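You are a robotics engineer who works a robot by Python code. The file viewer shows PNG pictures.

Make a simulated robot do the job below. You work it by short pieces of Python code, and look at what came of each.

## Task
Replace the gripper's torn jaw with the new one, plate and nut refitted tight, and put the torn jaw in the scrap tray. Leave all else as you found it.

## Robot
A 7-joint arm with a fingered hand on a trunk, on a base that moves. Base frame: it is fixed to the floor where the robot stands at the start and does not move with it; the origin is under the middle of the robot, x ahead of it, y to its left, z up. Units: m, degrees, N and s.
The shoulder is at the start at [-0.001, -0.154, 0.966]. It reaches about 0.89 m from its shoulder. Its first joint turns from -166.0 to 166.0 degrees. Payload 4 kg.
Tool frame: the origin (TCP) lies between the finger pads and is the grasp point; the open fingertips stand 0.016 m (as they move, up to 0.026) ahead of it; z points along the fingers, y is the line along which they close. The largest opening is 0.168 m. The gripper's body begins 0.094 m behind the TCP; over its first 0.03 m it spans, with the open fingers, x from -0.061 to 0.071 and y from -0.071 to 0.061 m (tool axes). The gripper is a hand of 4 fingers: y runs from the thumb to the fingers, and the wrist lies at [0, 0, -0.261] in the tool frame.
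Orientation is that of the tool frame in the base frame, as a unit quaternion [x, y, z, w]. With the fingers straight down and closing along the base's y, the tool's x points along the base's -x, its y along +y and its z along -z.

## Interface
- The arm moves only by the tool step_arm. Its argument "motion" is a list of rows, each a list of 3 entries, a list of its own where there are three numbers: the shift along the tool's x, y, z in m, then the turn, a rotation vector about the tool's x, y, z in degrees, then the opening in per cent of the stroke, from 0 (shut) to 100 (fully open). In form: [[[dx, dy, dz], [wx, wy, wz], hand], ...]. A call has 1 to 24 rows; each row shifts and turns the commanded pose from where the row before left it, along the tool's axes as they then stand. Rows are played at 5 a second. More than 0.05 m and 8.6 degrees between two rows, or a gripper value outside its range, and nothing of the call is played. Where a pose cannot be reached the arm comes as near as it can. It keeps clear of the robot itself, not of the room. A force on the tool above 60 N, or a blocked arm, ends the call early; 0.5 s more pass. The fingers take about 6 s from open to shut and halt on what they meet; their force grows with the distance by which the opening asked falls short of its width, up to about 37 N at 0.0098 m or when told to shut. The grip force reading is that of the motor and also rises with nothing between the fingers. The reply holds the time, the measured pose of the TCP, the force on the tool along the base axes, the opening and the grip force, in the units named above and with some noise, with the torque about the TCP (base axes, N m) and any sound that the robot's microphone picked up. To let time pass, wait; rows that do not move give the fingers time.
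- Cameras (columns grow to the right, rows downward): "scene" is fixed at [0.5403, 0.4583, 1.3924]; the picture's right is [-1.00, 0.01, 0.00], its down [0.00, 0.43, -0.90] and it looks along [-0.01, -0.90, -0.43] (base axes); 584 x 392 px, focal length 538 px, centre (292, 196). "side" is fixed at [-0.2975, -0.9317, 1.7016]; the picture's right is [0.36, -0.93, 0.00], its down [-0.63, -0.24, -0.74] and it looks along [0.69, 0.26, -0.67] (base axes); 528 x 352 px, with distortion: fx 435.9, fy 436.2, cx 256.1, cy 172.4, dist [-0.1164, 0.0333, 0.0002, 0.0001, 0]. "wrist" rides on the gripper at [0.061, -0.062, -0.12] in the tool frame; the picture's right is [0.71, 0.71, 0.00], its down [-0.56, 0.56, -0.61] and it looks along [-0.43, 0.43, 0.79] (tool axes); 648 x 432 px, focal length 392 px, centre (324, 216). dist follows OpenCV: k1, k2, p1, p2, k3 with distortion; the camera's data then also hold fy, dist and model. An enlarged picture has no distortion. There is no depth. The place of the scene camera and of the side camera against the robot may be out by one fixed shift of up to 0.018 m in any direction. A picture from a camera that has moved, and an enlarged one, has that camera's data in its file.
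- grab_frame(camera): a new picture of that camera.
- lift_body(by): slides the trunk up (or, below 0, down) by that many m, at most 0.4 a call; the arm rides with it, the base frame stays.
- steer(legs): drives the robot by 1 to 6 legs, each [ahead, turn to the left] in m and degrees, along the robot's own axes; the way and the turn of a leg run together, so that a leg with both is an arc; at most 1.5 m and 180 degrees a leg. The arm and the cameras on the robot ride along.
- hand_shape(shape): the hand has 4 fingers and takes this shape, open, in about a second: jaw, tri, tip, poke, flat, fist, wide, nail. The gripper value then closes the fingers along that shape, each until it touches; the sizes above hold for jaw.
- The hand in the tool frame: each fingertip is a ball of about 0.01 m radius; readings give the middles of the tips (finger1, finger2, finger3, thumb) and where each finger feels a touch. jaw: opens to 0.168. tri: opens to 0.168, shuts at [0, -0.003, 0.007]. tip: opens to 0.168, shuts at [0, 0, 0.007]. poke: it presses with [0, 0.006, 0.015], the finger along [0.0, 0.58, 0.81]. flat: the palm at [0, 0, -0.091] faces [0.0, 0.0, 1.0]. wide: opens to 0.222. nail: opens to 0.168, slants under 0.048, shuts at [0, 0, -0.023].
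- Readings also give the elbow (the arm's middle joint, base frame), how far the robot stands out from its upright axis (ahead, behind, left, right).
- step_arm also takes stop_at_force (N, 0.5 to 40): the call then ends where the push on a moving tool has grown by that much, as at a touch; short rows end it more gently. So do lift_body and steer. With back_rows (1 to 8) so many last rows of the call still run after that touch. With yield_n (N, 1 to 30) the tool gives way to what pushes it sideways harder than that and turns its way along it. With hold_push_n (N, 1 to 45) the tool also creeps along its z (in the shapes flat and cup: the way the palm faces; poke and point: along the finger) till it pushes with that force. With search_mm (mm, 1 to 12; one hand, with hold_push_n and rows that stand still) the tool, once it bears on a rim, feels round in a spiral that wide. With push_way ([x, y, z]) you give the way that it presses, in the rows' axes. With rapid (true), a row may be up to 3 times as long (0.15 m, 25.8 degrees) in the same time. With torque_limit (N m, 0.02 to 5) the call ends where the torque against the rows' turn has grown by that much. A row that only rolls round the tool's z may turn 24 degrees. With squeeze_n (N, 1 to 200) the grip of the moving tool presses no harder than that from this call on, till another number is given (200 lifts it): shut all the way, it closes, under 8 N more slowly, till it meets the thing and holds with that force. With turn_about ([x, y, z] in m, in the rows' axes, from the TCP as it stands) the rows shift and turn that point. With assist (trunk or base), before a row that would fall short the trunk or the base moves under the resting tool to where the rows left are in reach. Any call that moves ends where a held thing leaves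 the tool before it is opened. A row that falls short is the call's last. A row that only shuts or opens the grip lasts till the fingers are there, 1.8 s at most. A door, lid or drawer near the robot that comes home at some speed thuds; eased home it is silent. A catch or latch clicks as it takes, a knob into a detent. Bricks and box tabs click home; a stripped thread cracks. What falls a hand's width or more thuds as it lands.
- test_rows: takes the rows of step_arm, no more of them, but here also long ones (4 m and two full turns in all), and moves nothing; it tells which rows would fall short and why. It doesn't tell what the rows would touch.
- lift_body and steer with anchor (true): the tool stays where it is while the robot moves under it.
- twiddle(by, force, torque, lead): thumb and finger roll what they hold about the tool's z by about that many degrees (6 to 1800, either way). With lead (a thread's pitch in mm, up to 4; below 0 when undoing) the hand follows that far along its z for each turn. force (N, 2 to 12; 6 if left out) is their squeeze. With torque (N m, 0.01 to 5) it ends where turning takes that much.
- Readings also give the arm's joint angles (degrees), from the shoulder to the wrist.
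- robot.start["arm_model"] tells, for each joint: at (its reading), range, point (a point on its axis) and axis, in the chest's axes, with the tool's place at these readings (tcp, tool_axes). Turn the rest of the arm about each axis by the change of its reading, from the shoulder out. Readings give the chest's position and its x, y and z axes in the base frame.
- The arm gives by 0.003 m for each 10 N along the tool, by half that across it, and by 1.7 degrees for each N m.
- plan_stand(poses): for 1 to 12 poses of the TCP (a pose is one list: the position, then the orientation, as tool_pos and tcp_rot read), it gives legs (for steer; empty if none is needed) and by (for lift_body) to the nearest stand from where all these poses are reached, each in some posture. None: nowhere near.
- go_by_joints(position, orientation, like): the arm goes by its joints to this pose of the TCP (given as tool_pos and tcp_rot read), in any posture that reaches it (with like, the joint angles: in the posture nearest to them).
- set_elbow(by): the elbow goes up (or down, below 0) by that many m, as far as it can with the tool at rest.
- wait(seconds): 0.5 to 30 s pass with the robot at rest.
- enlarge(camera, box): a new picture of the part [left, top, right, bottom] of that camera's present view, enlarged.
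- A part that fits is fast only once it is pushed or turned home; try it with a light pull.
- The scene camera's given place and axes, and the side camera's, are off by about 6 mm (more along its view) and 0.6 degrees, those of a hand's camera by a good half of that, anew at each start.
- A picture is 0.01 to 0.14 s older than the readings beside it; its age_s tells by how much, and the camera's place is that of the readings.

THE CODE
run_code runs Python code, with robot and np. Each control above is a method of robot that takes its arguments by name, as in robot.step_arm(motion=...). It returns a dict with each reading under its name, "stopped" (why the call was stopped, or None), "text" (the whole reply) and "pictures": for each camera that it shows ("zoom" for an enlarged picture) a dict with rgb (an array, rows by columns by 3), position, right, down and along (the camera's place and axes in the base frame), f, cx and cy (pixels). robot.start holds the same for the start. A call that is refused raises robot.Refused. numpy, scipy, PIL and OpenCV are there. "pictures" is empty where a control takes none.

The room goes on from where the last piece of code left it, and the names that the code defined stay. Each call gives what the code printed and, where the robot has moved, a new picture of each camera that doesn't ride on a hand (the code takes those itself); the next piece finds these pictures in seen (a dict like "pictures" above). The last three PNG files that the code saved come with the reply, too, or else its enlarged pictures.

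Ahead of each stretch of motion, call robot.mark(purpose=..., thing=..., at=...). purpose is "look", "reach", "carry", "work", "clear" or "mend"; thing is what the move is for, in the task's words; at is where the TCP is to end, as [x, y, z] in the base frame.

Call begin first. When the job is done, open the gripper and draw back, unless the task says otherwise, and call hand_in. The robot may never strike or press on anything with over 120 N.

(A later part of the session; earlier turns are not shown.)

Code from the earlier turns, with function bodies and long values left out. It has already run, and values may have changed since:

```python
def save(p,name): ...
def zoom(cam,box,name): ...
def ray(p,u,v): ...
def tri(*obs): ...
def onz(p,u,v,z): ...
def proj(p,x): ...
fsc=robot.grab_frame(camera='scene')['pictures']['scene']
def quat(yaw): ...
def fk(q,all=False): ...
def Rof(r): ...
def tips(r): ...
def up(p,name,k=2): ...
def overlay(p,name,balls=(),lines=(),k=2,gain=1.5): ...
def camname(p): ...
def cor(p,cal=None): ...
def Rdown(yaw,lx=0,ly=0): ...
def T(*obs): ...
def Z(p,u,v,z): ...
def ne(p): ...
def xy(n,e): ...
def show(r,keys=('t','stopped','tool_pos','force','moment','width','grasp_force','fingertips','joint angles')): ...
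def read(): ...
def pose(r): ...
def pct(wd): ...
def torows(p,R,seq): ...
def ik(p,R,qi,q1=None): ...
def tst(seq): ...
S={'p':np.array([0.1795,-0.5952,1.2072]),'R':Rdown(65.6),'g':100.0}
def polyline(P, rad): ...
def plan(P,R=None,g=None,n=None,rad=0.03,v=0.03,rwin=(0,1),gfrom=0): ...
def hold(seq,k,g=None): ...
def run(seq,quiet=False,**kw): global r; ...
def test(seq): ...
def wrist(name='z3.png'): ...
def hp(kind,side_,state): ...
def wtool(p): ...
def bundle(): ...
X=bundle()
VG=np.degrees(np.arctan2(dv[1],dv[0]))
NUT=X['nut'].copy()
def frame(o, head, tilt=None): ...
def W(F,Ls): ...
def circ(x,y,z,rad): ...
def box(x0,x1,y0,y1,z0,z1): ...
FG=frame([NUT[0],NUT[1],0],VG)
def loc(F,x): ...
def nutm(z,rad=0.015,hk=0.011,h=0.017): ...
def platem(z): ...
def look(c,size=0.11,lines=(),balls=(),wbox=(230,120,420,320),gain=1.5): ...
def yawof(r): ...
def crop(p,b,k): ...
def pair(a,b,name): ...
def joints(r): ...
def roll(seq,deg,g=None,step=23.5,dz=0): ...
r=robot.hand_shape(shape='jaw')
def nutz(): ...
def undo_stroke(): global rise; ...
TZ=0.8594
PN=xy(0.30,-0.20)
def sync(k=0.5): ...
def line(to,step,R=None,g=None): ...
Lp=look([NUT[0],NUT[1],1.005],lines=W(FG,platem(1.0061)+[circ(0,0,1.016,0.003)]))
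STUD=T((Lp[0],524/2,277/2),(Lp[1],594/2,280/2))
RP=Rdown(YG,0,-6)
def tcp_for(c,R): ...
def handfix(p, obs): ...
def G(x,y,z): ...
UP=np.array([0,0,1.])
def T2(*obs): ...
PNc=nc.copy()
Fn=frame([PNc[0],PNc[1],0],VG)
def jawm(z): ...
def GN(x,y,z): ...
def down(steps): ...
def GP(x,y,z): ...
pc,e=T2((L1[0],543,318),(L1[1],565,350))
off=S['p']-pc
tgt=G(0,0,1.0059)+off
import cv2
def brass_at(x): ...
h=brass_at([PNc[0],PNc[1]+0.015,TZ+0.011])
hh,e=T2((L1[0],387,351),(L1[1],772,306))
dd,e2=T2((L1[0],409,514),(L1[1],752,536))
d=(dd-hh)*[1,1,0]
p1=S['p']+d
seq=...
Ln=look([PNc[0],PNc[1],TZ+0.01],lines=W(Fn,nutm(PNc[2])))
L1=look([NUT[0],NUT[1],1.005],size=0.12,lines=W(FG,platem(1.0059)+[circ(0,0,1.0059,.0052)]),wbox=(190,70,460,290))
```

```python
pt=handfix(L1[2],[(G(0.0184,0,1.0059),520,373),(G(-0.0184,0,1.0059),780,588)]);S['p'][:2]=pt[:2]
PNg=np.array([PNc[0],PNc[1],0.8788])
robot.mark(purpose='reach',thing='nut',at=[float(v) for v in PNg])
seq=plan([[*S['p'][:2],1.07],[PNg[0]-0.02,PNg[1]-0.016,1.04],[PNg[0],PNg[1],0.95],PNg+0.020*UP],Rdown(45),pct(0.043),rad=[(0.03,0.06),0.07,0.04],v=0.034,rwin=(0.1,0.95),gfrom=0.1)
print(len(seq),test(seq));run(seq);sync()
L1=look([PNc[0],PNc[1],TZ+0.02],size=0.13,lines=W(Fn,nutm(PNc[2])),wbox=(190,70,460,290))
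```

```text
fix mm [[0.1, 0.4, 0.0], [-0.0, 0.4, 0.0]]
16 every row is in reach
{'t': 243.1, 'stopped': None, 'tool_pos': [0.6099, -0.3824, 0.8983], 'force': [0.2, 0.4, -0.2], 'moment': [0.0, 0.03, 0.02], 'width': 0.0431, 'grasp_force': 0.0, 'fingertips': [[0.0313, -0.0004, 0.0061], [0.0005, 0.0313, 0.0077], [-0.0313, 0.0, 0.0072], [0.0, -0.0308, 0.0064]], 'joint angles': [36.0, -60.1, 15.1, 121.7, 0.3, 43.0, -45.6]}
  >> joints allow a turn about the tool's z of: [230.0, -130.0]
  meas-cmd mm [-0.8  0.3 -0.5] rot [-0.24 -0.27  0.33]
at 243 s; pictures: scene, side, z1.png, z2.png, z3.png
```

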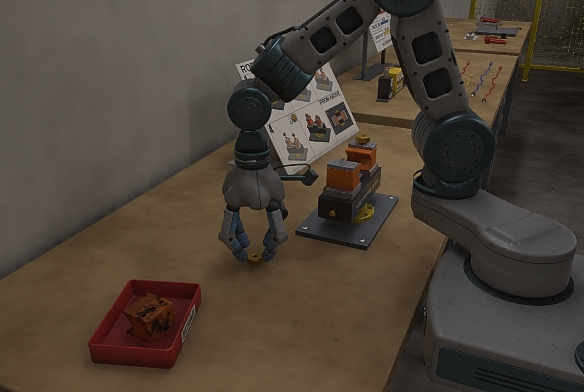

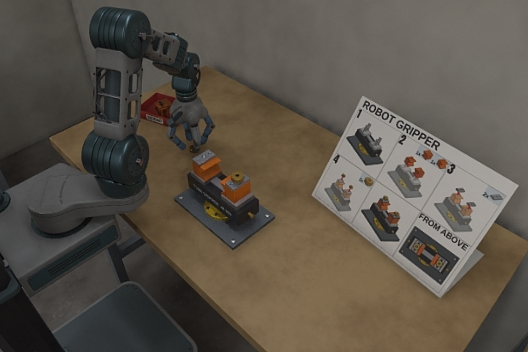

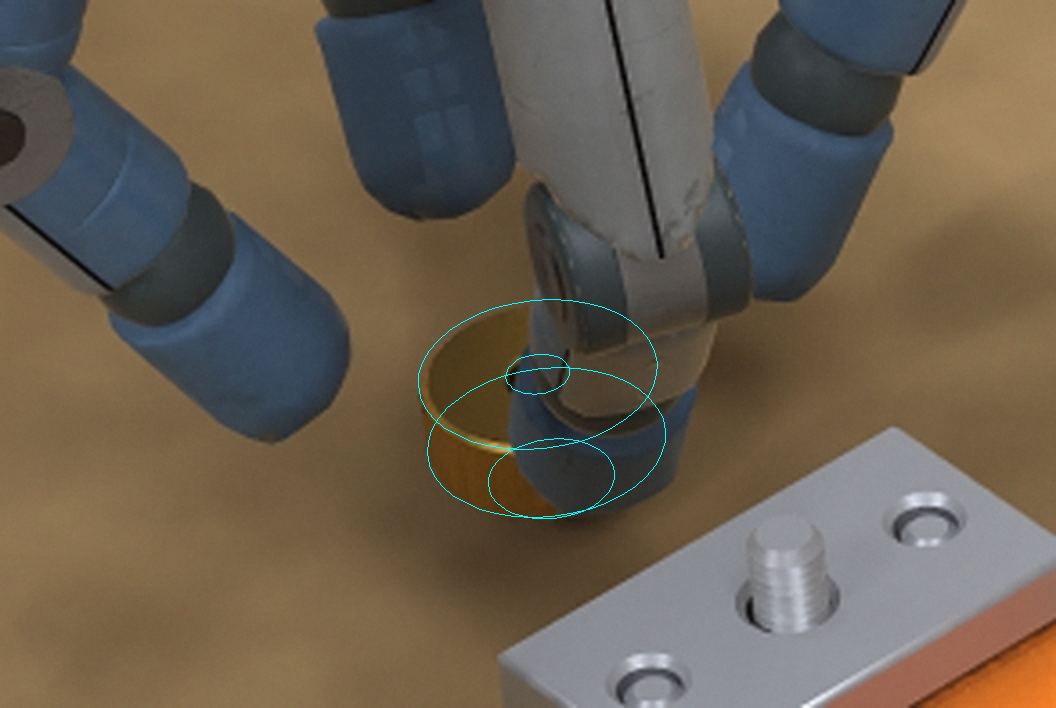

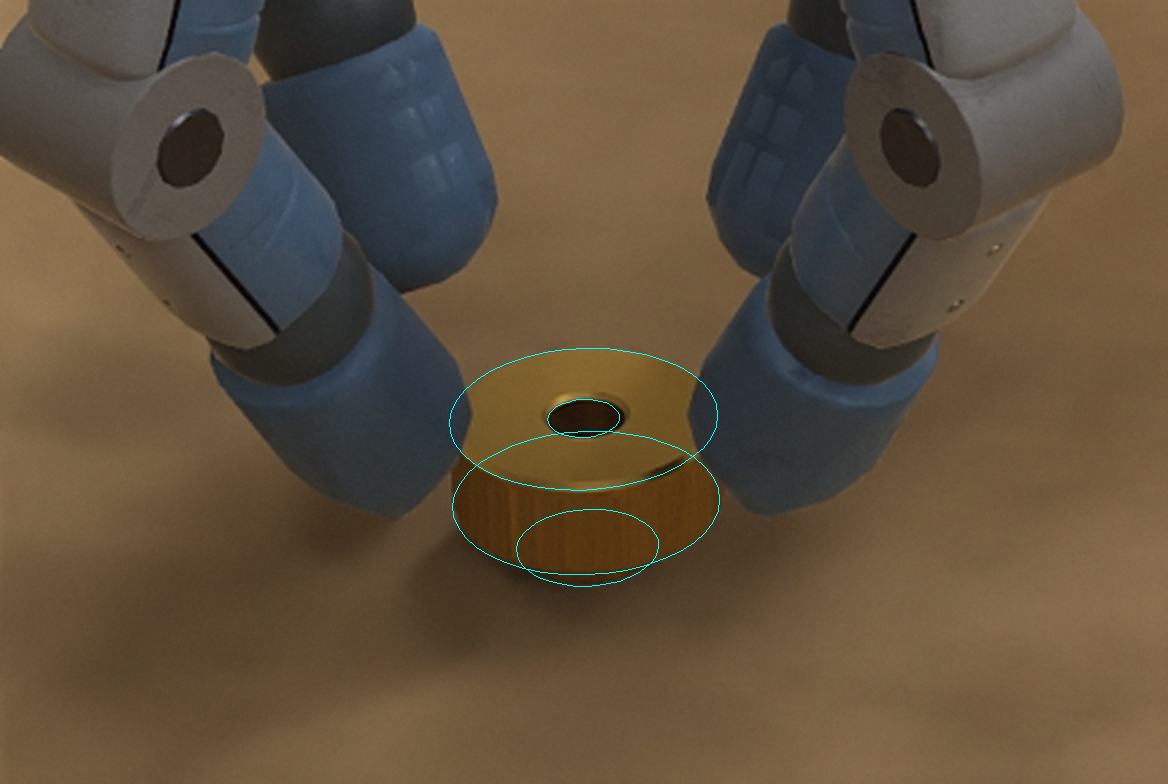

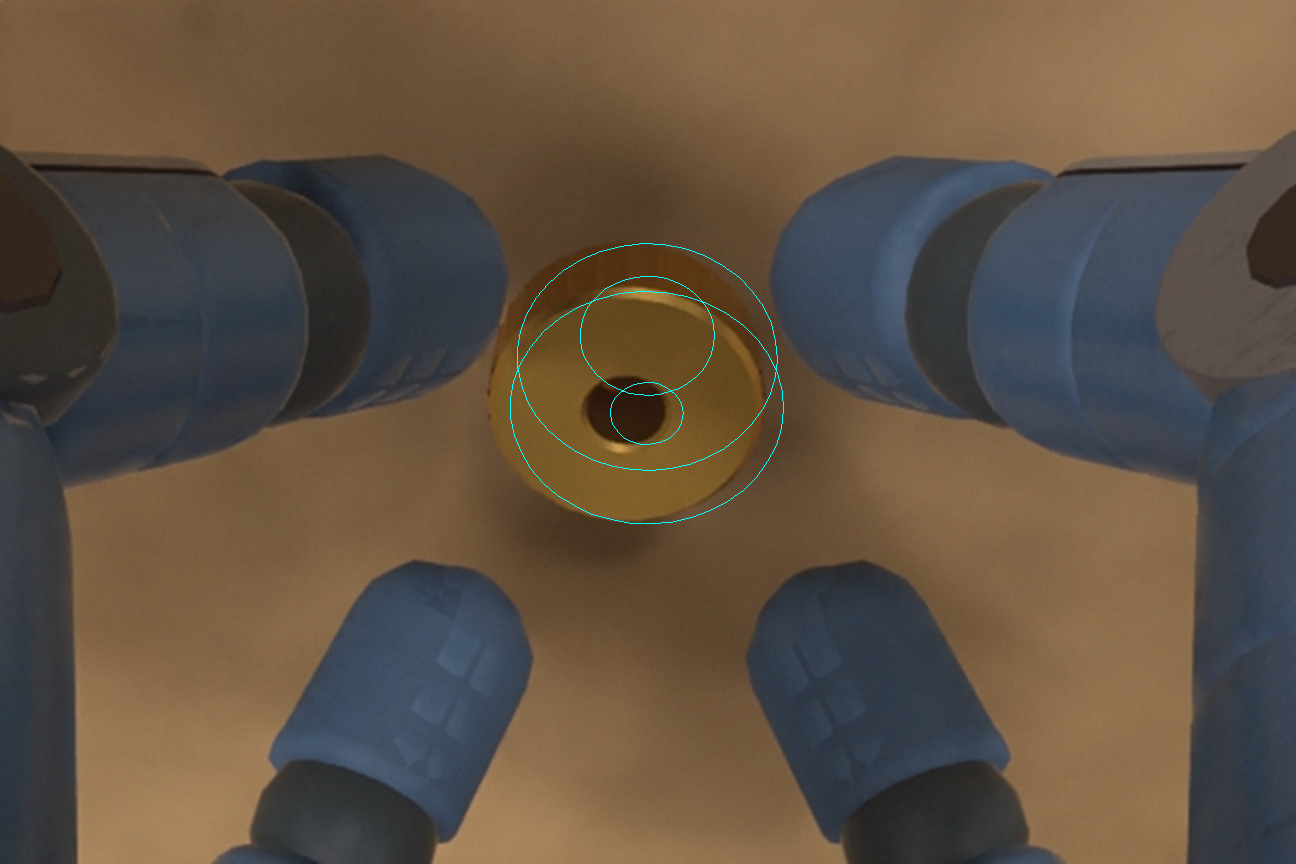

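```python
pt=handfix(L1[2],[(PNc,625,414)]);print(pt,S['p']);S['p'][:2]=pt[:2]
run(line(PNg,0.005,Rdown(45),pct(0.037)),stop_at_force=3)
if not r['stopped']:
    run(hold([],1,0),squeeze_n=8)
    wg=robot.enlarge(camera='wrist',box=[230,120,420,320])['pictures']['zoom']
    if r['text'].count('-,')==0 and 'touch' in r:
        tgt=np.array([NUT[0],NUT[1],1.0255+0.0097+0.005])
        robot.mark(purpose='carry',thing='nut onto the stud',at=[float(NUT[0]),float(NUT[1]),1.032])
        seq=plan([[*S['p'][:2],0.96],[PN[0]-0.02,PN[1]-0.015,1.075],[tgt[0]+0.002,tgt[1]+0.002,1.075],tgt],Rdown(115),rad=[0.04,0.07,(0.06,0.028)],v=0.03,rwin=(0.05,0.95))
        print(len(seq),test(seq));run(seq)
L1=look([NUT[0],NUT[1],1.022],size=0.11,lines=W(FG,nutm(NUT[2]+0.0147)+platem(1.0059)),wbox=(210,80,440,280))
```

```text
fix mm [[-0.0, 2.4, 0.0]]
[ 0.6099 -0.38    0.8983] [ 0.6103 -0.3825  0.8985]
{'t': 244.4, 'stopped': None, 'tool_pos': [0.6114, -0.385, 0.8796], 'force': [-0.4, -1.0, 0.4], 'moment': [0.0, 0.01, 0.03], 'width': 0.0363, 'grasp_force': 0.0, 'fingertips': [[0.0273, 0.0001, 0.0077], [-0.0007, 0.0282, 0.0074], [-0.0279, 0.0001, 0.0072], [-0.0002, -0.0281, 0.0071]], 'joint angles': [36.0, -59.7, 18.2, 122.2, 0.3, 39.4, -46.0]}
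  >> joints allow a turn about the tool's z of: [230.0, -130.0]
  meas-cmd mm [ 0.7 -2.3  0.8] rot [-0.09 -0.21  0.08]
{'t': 245.5, 'stopped': None, 'tool_pos': [0.6113, -0.3849, 0.8794], 'force': [-0.2, -0.3, 0.2], 'moment': [0.02, 0.0, -0.02], 'width': 0.0253, 'grasp_force': 5.9, 'fingertips': [[0.0225, -0.0005, 0.0064], [0.0, 0.0227, 0.0071], [-0.0229, 0.0, 0.0056], [0.0, -0.0212, 0.0066]], 'joint angles': [36.0, -59.7, 18.2, 122.2, 0.3, 39.4, -46.0]}
  >> mean force: [-0.15, 0.18, 0.19] | touch: [[0.0146, 0.0006, 0.0063], [-0.0001, 0.0152, 0.0068], [-0.0139, -0.0003, 0.0059], [-0.0005, -0.014, 0.0069]] | joints allow a turn about the tool's z of: [230.0, -130.0]
  meas-cmd mm [ 0.6 -2.2  0.6] rot [-0.09 -0.21  0.08]
18 every row is in reach
{'t': 249.6, 'stopped': None, 'tool_pos': [0.4458, -0.5121, 1.0408], 'force': [0.6, -0.2, 0.0], 'moment': [-0.02, -0.02, -0.01], 'width': 0.0247, 'grasp_force': 8.4, 'fingertips': [[0.022, 0.0002, 0.0056], [-0.0002, 0.0223, 0.006], [-0.0229, 0.0, 0.0056], [0.0, -0.0212, 0.0066]], 'joint angles': [65.4, -65.4, -11.1, 120.8, 0.5, 70.3, -139.6]}
  >> touch: [[0.0149, 0.0007, 0.0061], [0.0006, 0.0153, 0.0068], [-0.014, -0.0008, 0.0061], [0.0005, -0.0134, 0.0068]] | joints allow a turn about the tool's z of: [340.0, -30.0]
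  meas-cmd mm [ 0.9 -2.1  0.6] rot [-0.11 -0.02 -0.18]
at 250 s; pictures: scene, side, z1.png, z2.png, z3.png
```

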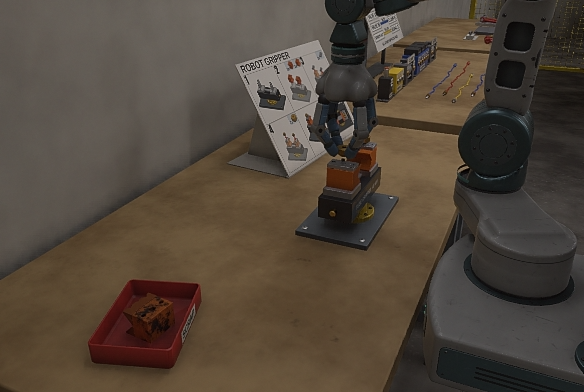

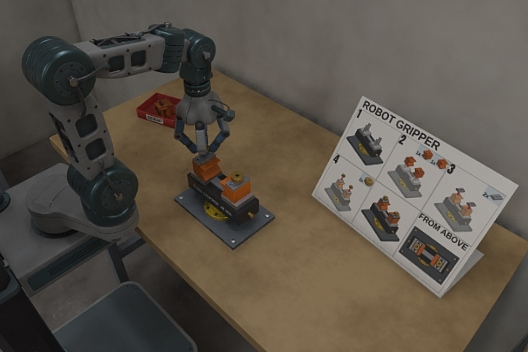

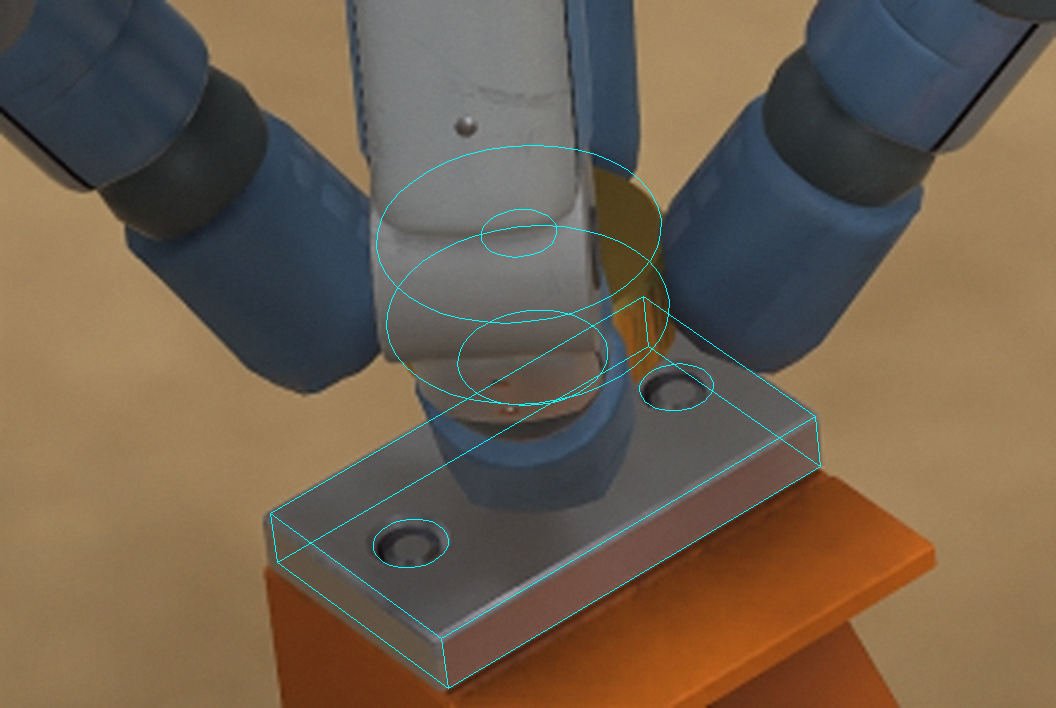

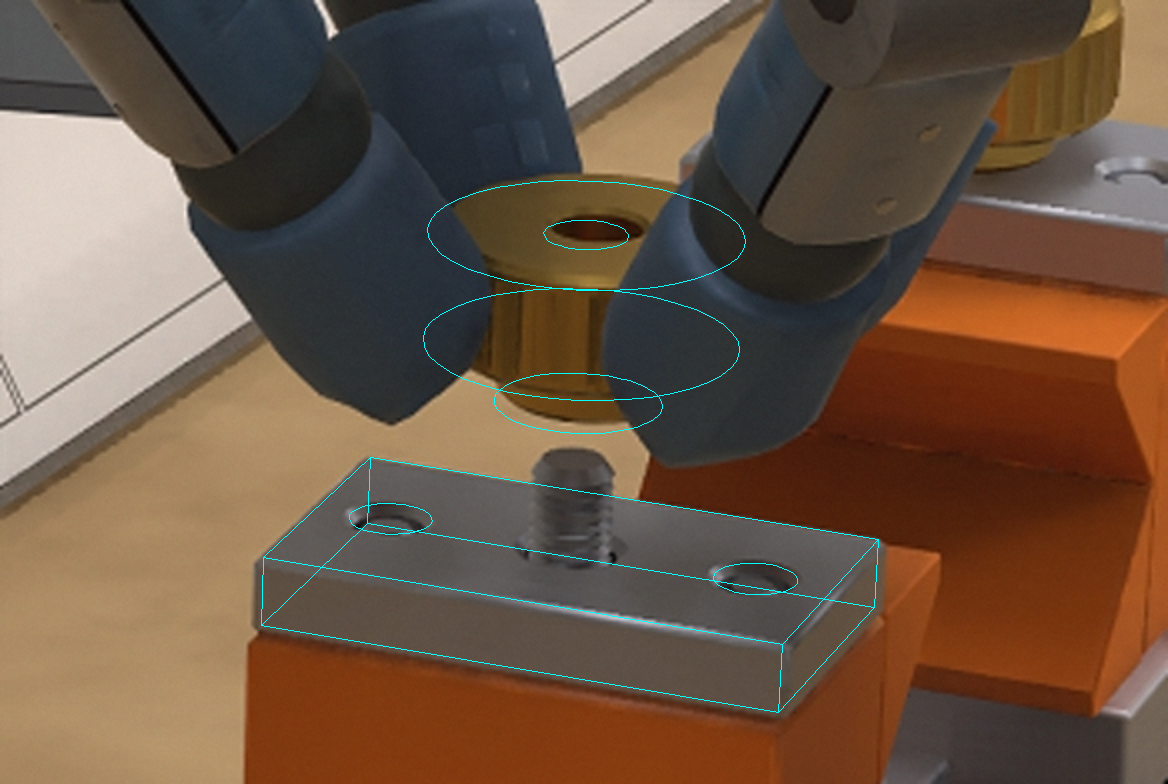

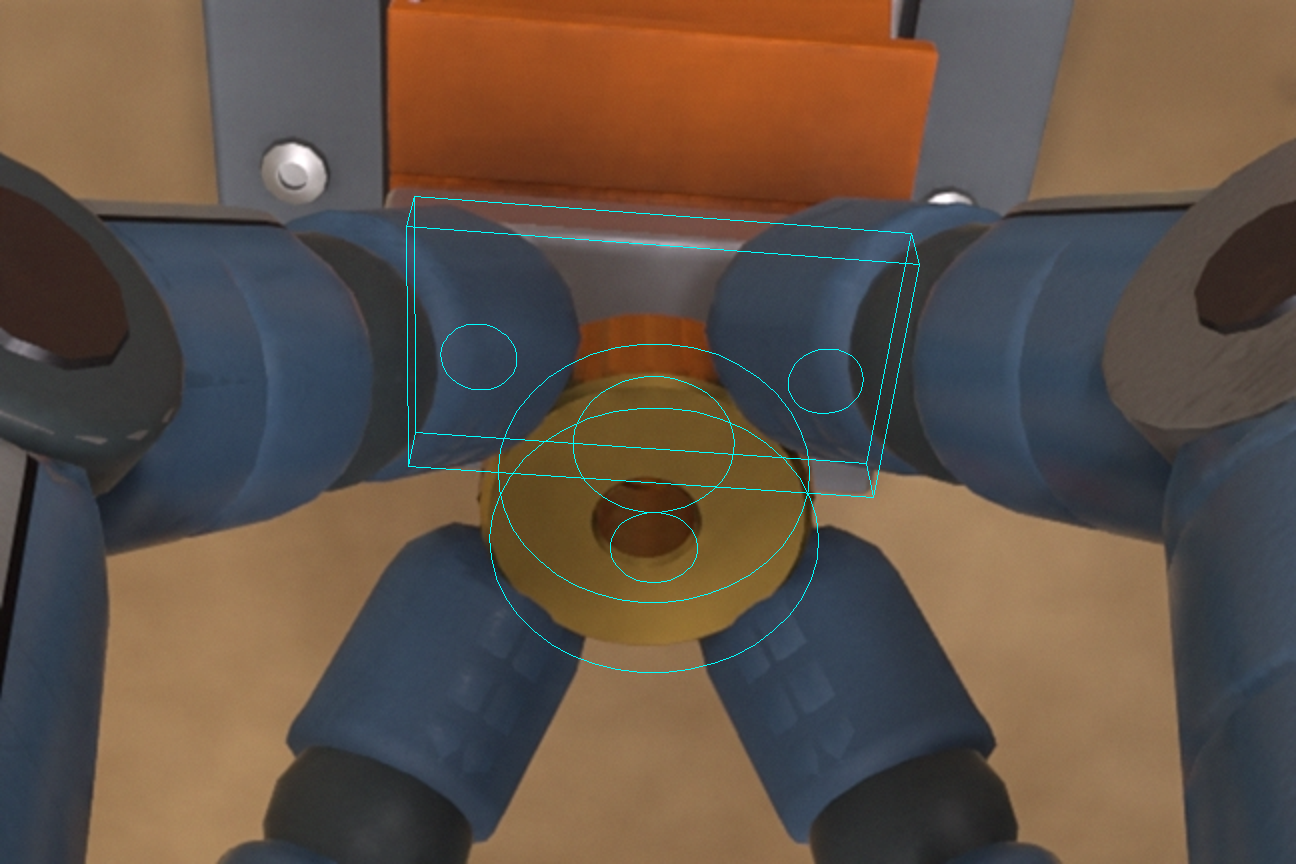

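```python
pt=handfix(L1[2],[(X['s3'],293,174),(G(0.0267,0.0327,0.9982),937,50),(G(0.0267,-0.0147,1.0056),874,494)])
dw_=pt-np.array(r['tool_pos']);wc=cor(L1[2]);wc['position']=wc['position']+dw_
nh,e=T2((wc,647,522),(L1[1],596,228));print(nh,e,nh-STUD[0])
print(T2((L1[1],572,456),(Lp[0],524,277)))
Fx=frame([nh[0],nh[1],0],VG);Ls=W(Fx,nutm(nh[2]))
overlay(cor(L1[0]),'z1.png',lines=Ls);overlay(cor(L1[1]),'z2.png',lines=Ls);overlay(wc,'z3.png',lines=Ls+W(FG,platem(1.0059)))
```

```text
fix mm [[-1.6, 1.0, 0.0], [-0.9, 1.6, 0.0], [-0.4, 0.7, 0.0]]
[ 0.4436 -0.5118  1.0378] [0.0001, 0.0001] [-0.0014 -0.0019  0.0221]
(array([ 0.4452, -0.5098,  1.0154]), [0.0001, 0.0001])
at 250 s; pictures: z1.png, z2.png, z3.png
```

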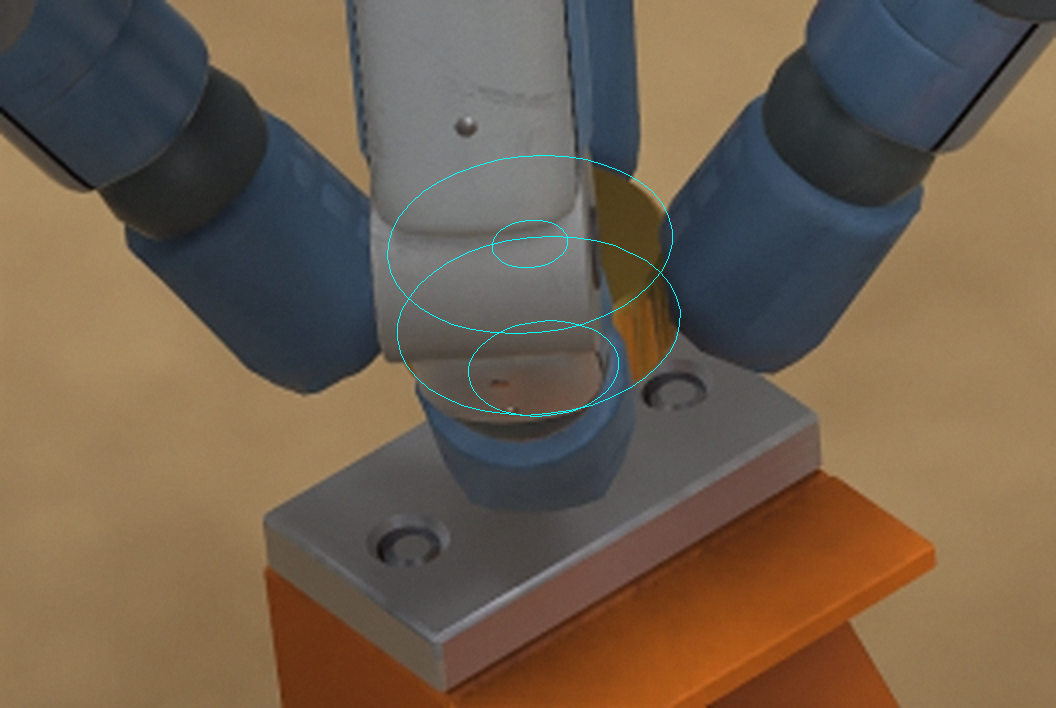

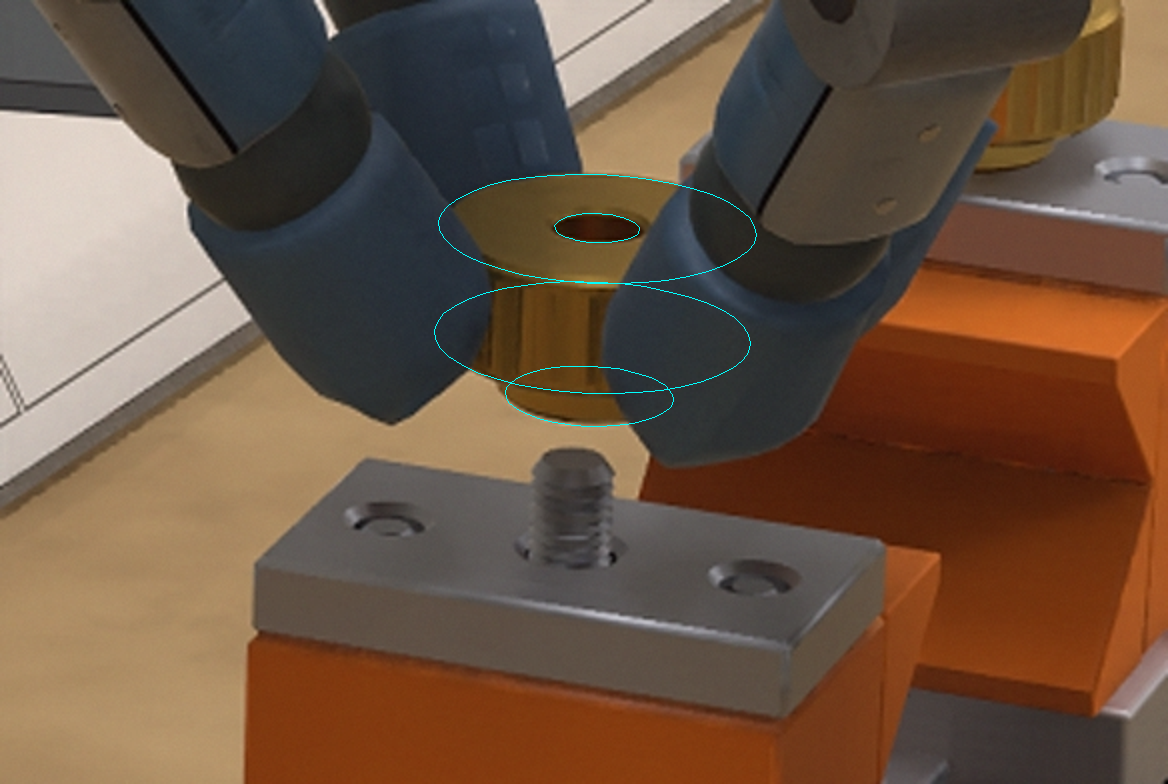

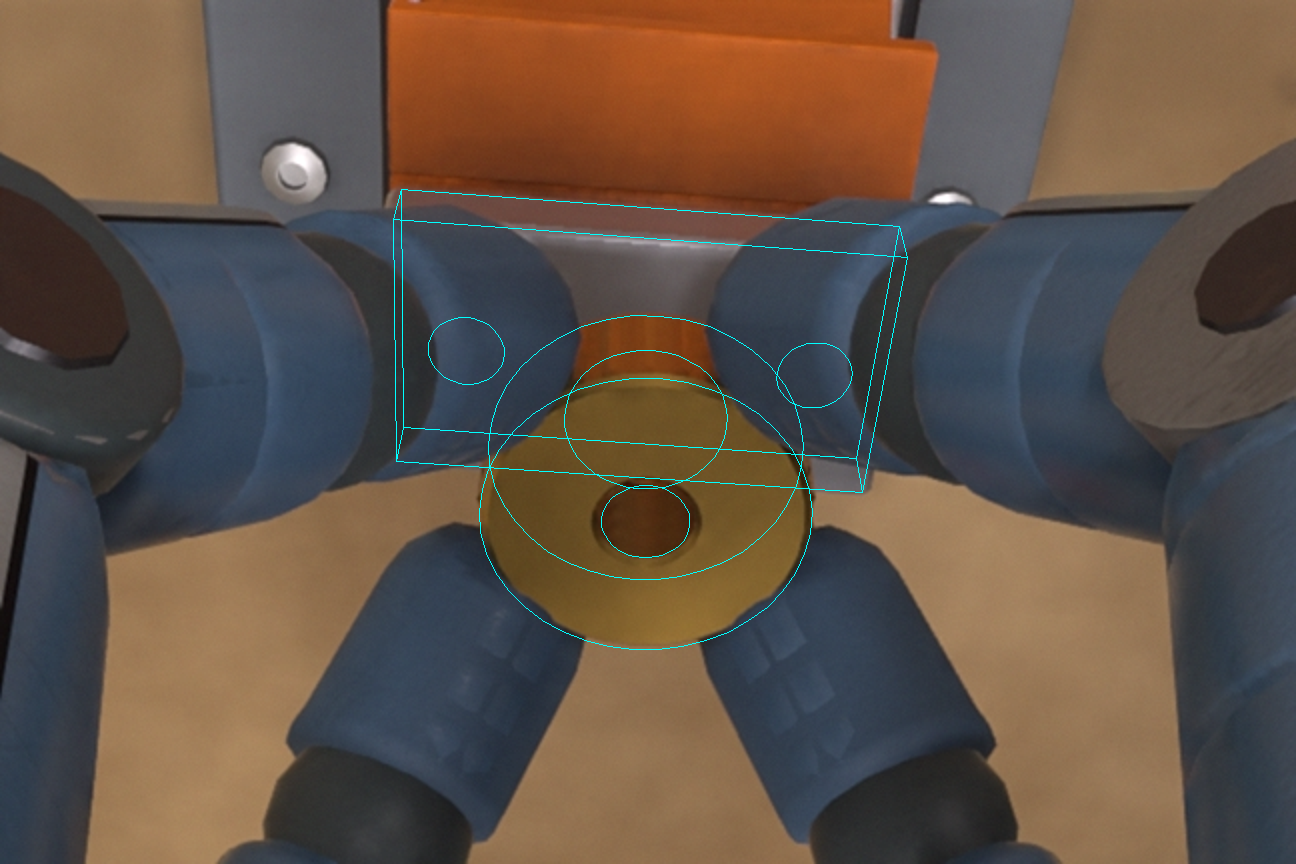

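```python
d=np.array([0.0012,0.0017,0]);p1=S['p']+d
seq=[(p1-c*UP-(d*0.4 if i==0 else 0),S['R'],S['g']) for i,c in enumerate(np.cumsum([1.5,1.5,1.5,1.2,1,1,1,1,1,1,1])/1000)]
run(seq,stop_at_force=3);S['p'][:2]=p1[:2]
L1=look([NUT[0],NUT[1],1.02],lines=W(FG,nutm(NUT[2]+0.006)))
```

```text
{'t': 252.2, 'stopped': "stopped in row 11: the force on the tool changed by as much as was asked; the commanded pose now lies on the row's line, as far along as the tool got", 'tool_pos': [0.4462, -0.5103, 1.0317], 'force': [-0.7, 0.1, 1.2], 'moment': [0.03, -0.02, 0.01], 'width': 0.0247, 'grasp_force': 7.8, 'fingertips': [[0.022, 0.0002, 0.0056], [0.0005, 0.0217, 0.0061], [-0.0209, -0.0005, 0.0049], [0.0, -0.0212, 0.0066]], 'joint angles': [65.1, -65.5, -10.6, 122.1, 0.5, 68.5, -139.1]}
  >> touch: [[0.0152, -0.0005, 0.006], [0.0002, 0.015, 0.005], [-0.0142, 0.0001, 0.0055], [0.0002, -0.0151, 0.0067]] | joints allow a turn about the tool's z of: [340.0, -30.0] | stopped in row 11: the force on the tool changed by as much as was asked; the commanded pose now lies on the row's line, as far along as the tool got
  meas-cmd mm [0. 0. 0.] rot [-0.11 -0.02 -0.29]
at 252 s; pictures: scene, side, z1.png, z2.png, z3.png
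```

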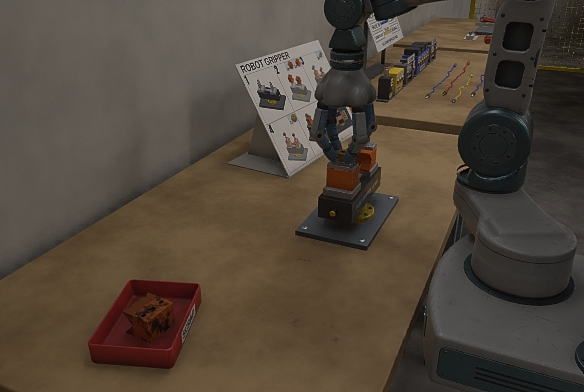

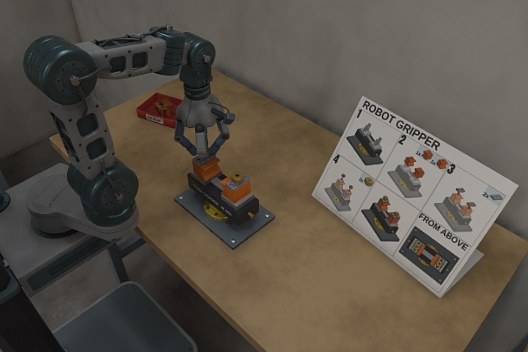

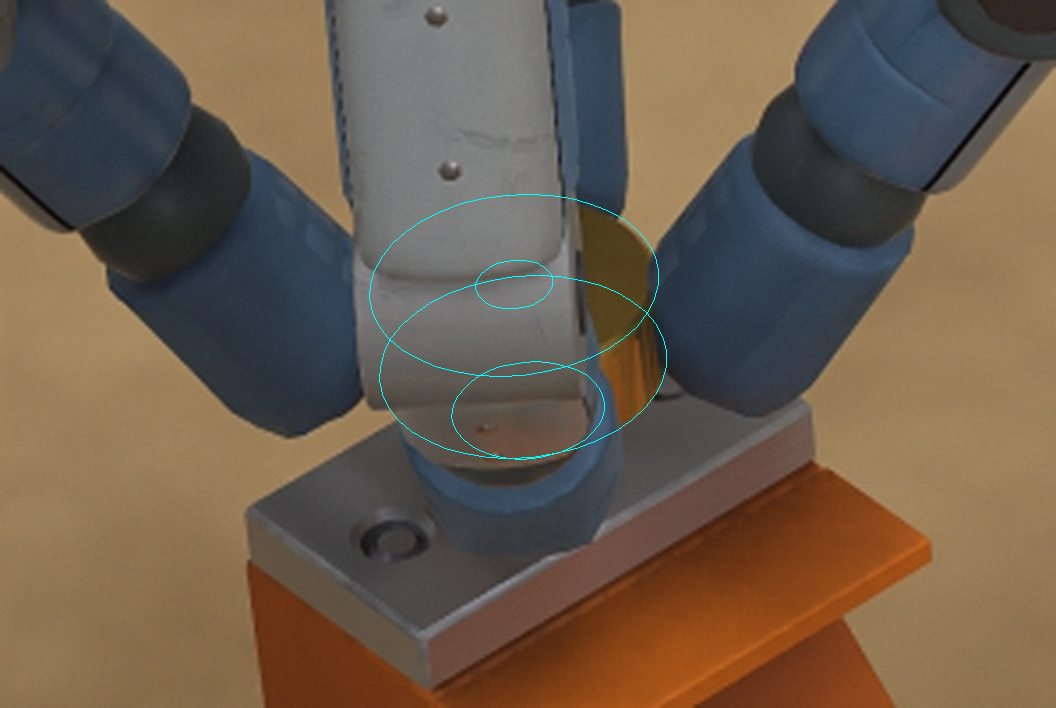

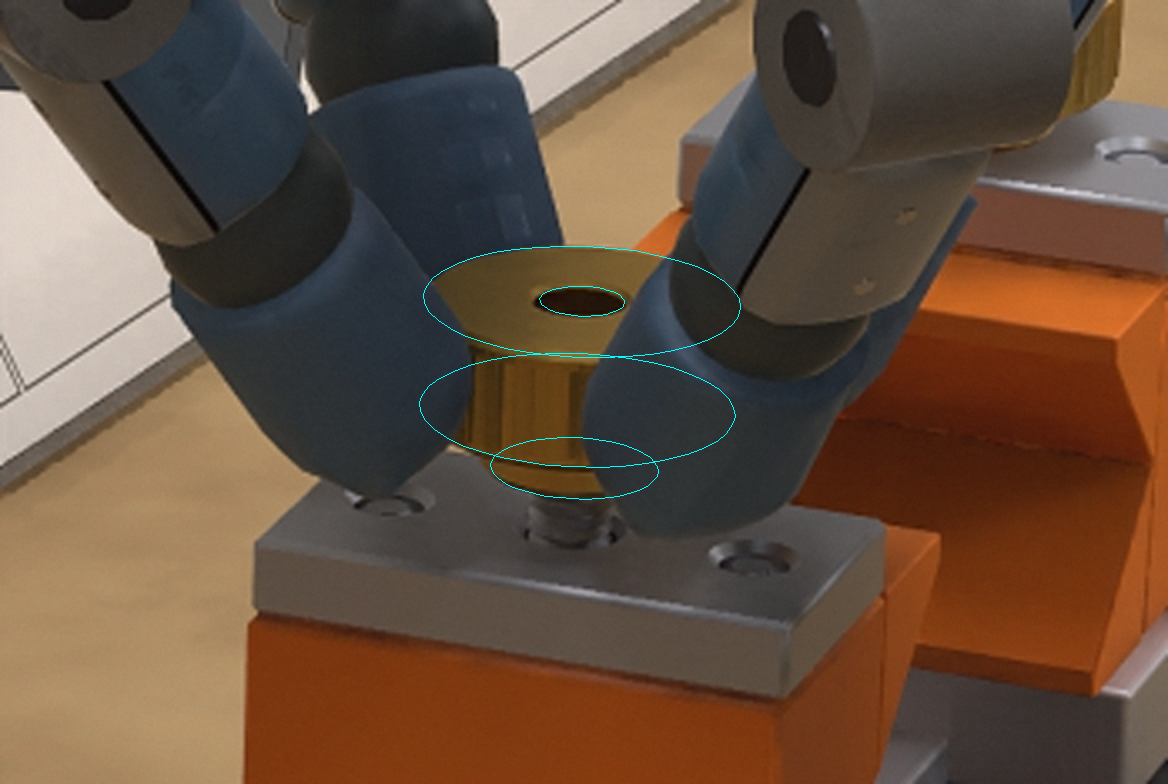

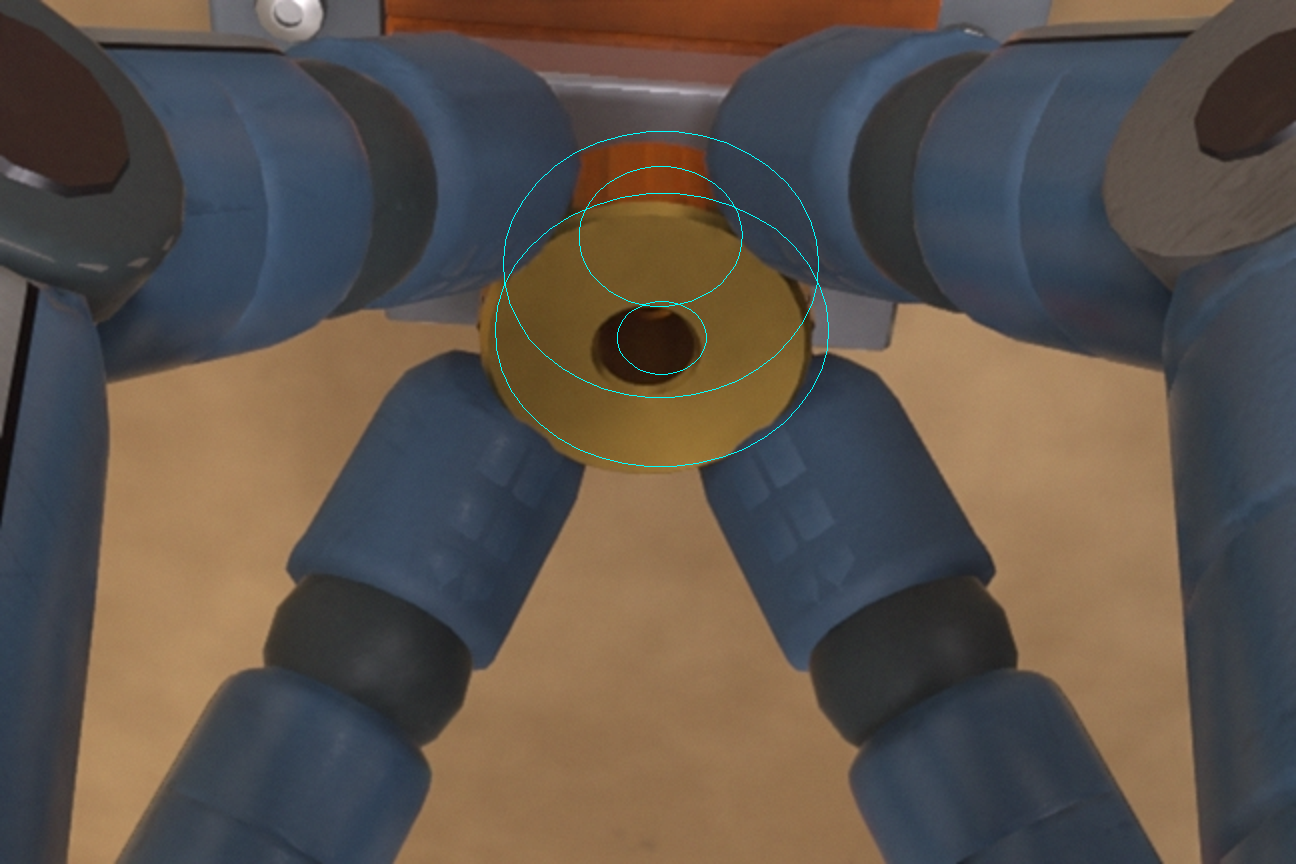

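```python
robot.mark(purpose='work',thing='nut: screw it on and tighten it',at=[float(NUT[0]),float(NUT[1]),1.0257])
XY=S['p'][:2].copy()
seq=roll([],25,step=10,dz=-0.0009);seq=roll(seq,270,step=20,dz=-0.001)
run(hold(seq,2),torque_limit=0.15)
L1=look([NUT[0],NUT[1],1.02],lines=W(FG,nutm(NUT[2]+0.005)))
```

```text
{'t': 256.5, 'stopped': None, 'tool_pos': [0.447, -0.5105, 1.0302], 'force': [1.3, 3.8, 2.7], 'moment': [0.06, -0.04, 0.01], 'width': 0.0247, 'grasp_force': 7.6, 'fingertips': [[0.022, 0.0002, 0.0056], [0.0005, 0.0217, 0.0061], [-0.0222, -0.0004, 0.0058], [0.0, -0.0212, 0.0066]], 'joint angles': [27.3, -5.4, -25.0, 134.4, -0.7, 70.8, 134.8]}
  >> mean force: [0.53, 2.56, 3.17] | touch: [[0.015, -0.0004, 0.0056], [0.0003, 0.0155, 0.0062], [-0.0157, -0.0006, 0.0055], [-0.0005, -0.0141, 0.0067]] | joints allow a turn about the tool's z of: [50.0, -330.0]
  meas-cmd mm [ 0.9 -2.2  0.4] rot [ 0.32  0.   -0.49]
at 257 s; pictures: scene, side, z1.png, z2.png, z3.png
```

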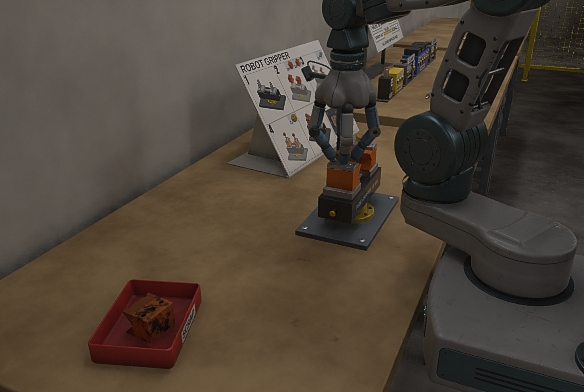

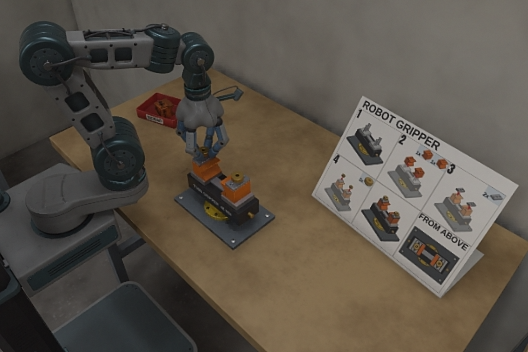

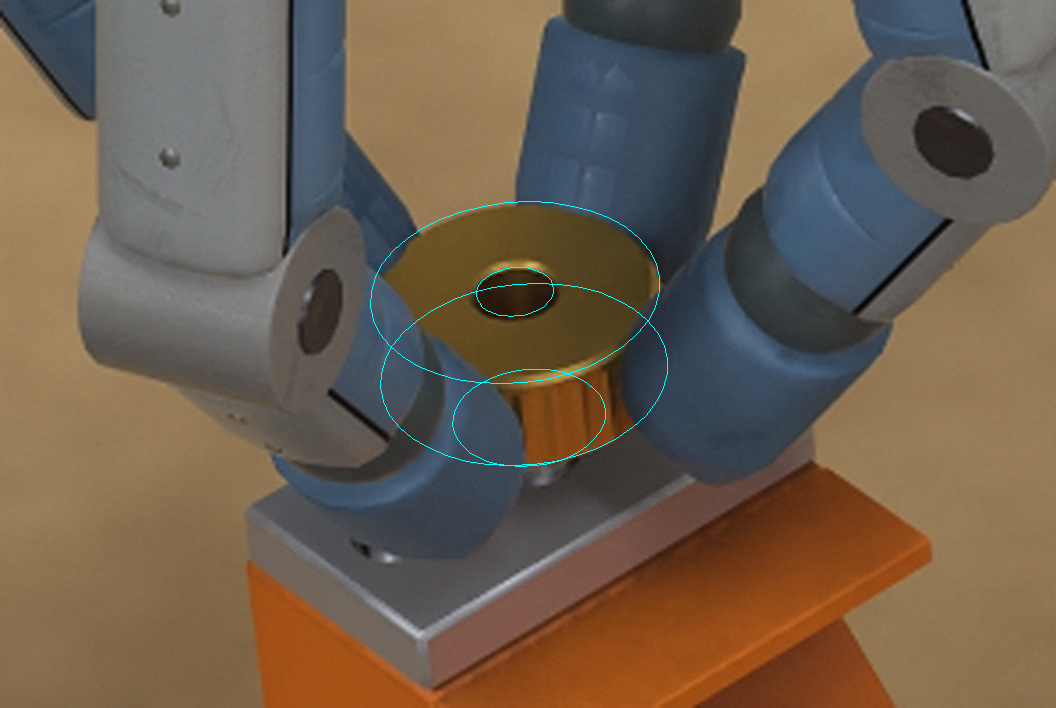

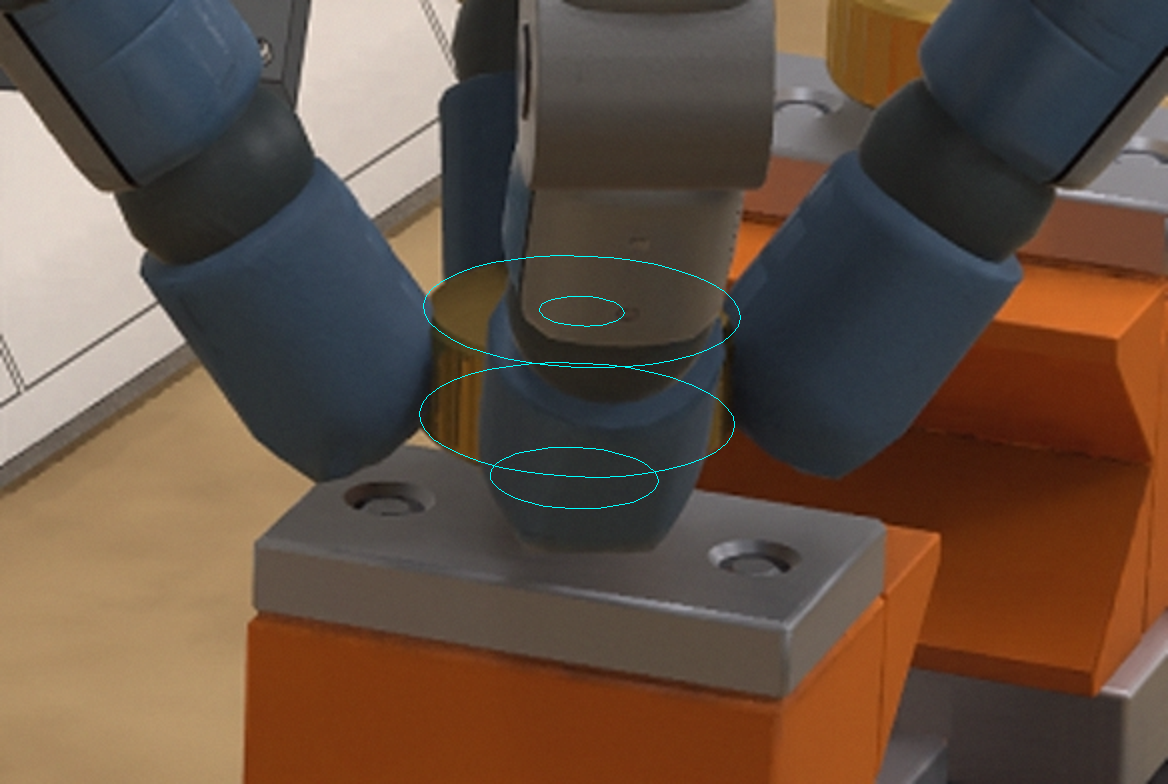

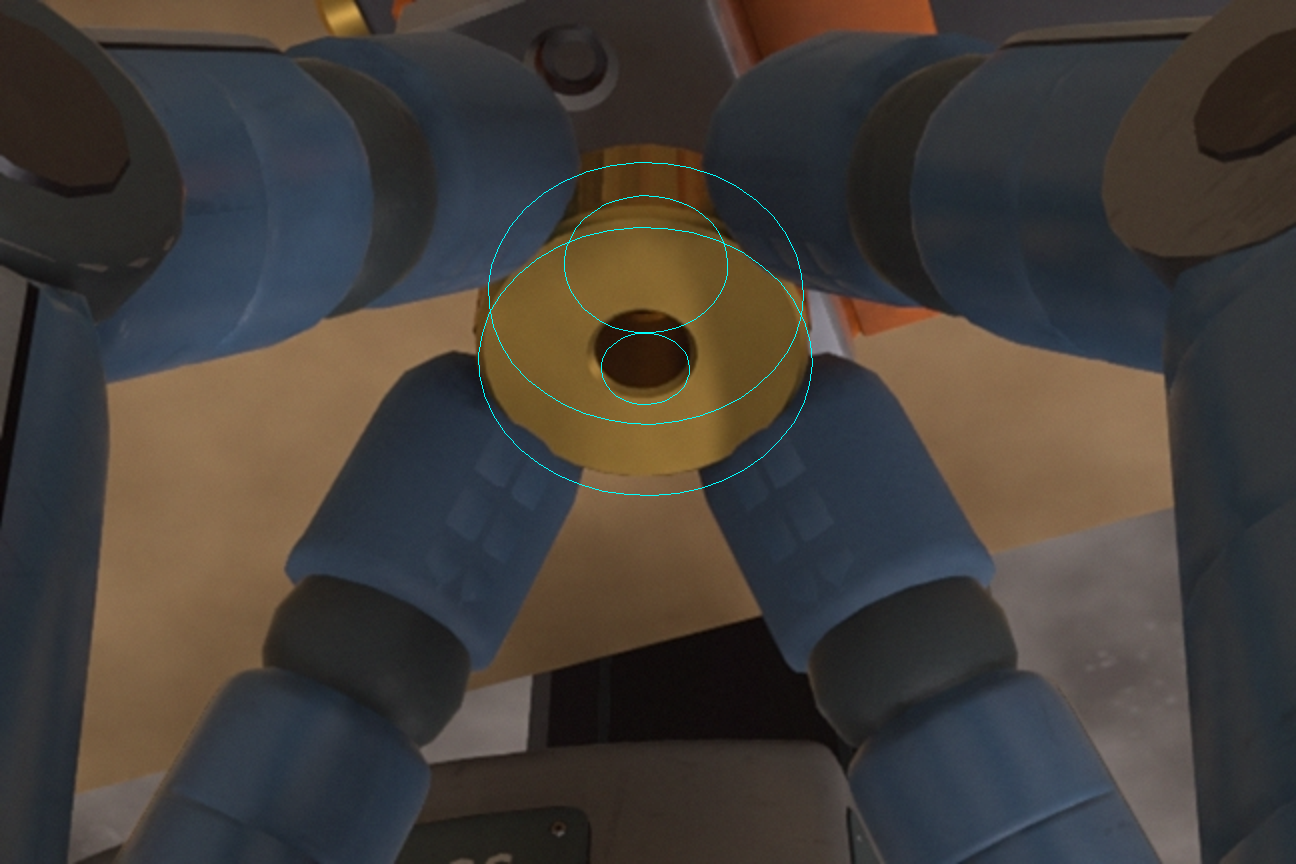

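```python
rise=0.005
def rewind(deg=290,sq=8):
    zg=1.0261+rise
    run(roll(hold([],1,pct(0.039)),-deg,dz=zg-S['p'][2]),quiet=True)
    if r['stopped']: show(r);return False
    run(hold([],1,0),squeeze_n=sq,quiet=True);return True
for i in range(4):
    if not rewind(): break
    run(roll([],290,dz=-0.0012),torque_limit=0.15);rise-=0.00125*290/360
    if r['stopped'] or r['joint angles'][0]<15: break
print(rise)
L1=look([NUT[0],NUT[1],1.02],lines=W(FG,nutm(NUT[2]+rise)))
```

```text
{'t': 265.4, 'stopped': None, 'tool_pos': [0.4464, -0.5086, 1.0303], 'force': [-1.4, 1.1, 0.1], 'moment': [-0.01, 0.06, 0.02], 'width': 0.0282, 'grasp_force': 8.0, 'fingertips': [[0.0222, -0.0005, 0.0059], [-0.0003, 0.0215, 0.0069], [-0.0218, -0.0001, 0.0065], [-0.0002, -0.0225, 0.0055]], 'joint angles': [27.5, -6.2, -24.9, 134.5, -0.3, 70.7, 135.0]}
  >> touch: [[0.0143, 0.0001, 0.0063], [0.0001, 0.0159, 0.0057], [-0.0137, -0.0002, 0.0063], [0.0, -0.0144, 0.006]] | joints allow a turn about the tool's z of: [50.0, -330.0]
  meas-cmd mm [ 0.3 -0.3  0.4] rot [ 0.32  0.16 -0.32]
{'t': 273.9, 'stopped': None, 'tool_pos': [0.4459, -0.5111, 1.0288], 'force': [0.6, 0.4, 0.4], 'moment': [-0.01, 0.02, 0.06], 'width': 0.0261, 'grasp_force': 7.6, 'fingertips': [[0.0223, -0.0005, 0.0063], [-0.0001, 0.0222, 0.0069], [-0.0222, 0.0004, 0.0057], [-0.0004, -0.0217, 0.0064]], 'joint angles': [28.1, -7.1, -25.0, 134.7, -0.4, 70.4, 135.2]}
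  >> touch: [[0.0157, 0.0, 0.0062], [0.0004, 0.0143, 0.0075], [-0.0148, 0.0001, 0.0058], [0.0003, -0.0138, 0.006]] | joints allow a turn about the tool's z of: [50.0, -330.0]
  meas-cmd mm [-0.2 -2.8 -0.1] rot [ 0.08 -0.08 -0.16]
{'t': 282.7, 'stopped': None, 'tool_pos': [0.4461, -0.5109, 1.0268], 'force': [-2.0, 1.2, 0.4], 'moment': [-0.02, 0.0, 0.04], 'width': 0.0245, 'grasp_force': 8.0, 'fingertips': [[0.0216, -0.0001, 0.0067], [0.0002, 0.0226, 0.0059], [-0.0227, -0.0007, 0.0064], [0.0004, -0.021, 0.008]], 'joint angles': [28.2, -8.0, -24.9, 135.1, 0.4, 70.0, 135.5]}
  >> touch: [[0.0149, 0.0007, 0.0069], [-0.0006, 0.0157, 0.0061], [-0.0151, -0.0012, 0.0073], [0.0012, -0.0144, 0.0076]] | joints allow a turn about the tool's z of: [50.0, -330.0]
  meas-cmd mm [ 0.  -2.6 -1.1] rot [-0.    0.16 -0.32]
{'t': 291.3, 'stopped': None, 'tool_pos': [0.4478, -0.5096, 1.0249], 'force': [0.7, 2.3, -0.4], 'moment': [0.02, -0.01, 0.06], 'width': 0.0255, 'grasp_force': 8.0, 'fingertips': [[0.0226, -0.0006, 0.007], [0.0002, 0.0224, 0.0051], [-0.0222, 0.0006, 0.0066], [-0.0002, -0.0212, 0.0063]], 'joint angles': [29.2, -9.0, -24.8, 135.2, -0.7, 69.7, 136.4]}
  >> touch: [[0.0153, 0.0016, 0.007], [-0.0012, 0.0159, 0.0067], [-0.0141, -0.0001, 0.0072], [0.0011, -0.0136, 0.006]] | joints allow a turn about the tool's z of: [50.0, -330.0]
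  meas-cmd mm [ 1.7 -1.3 -2. ] rot [ 0.24 -0.08 -0.49]
0.000972222222222222
at 291 s; pictures: scene, side, z1.png, z2.png, z3.png
```

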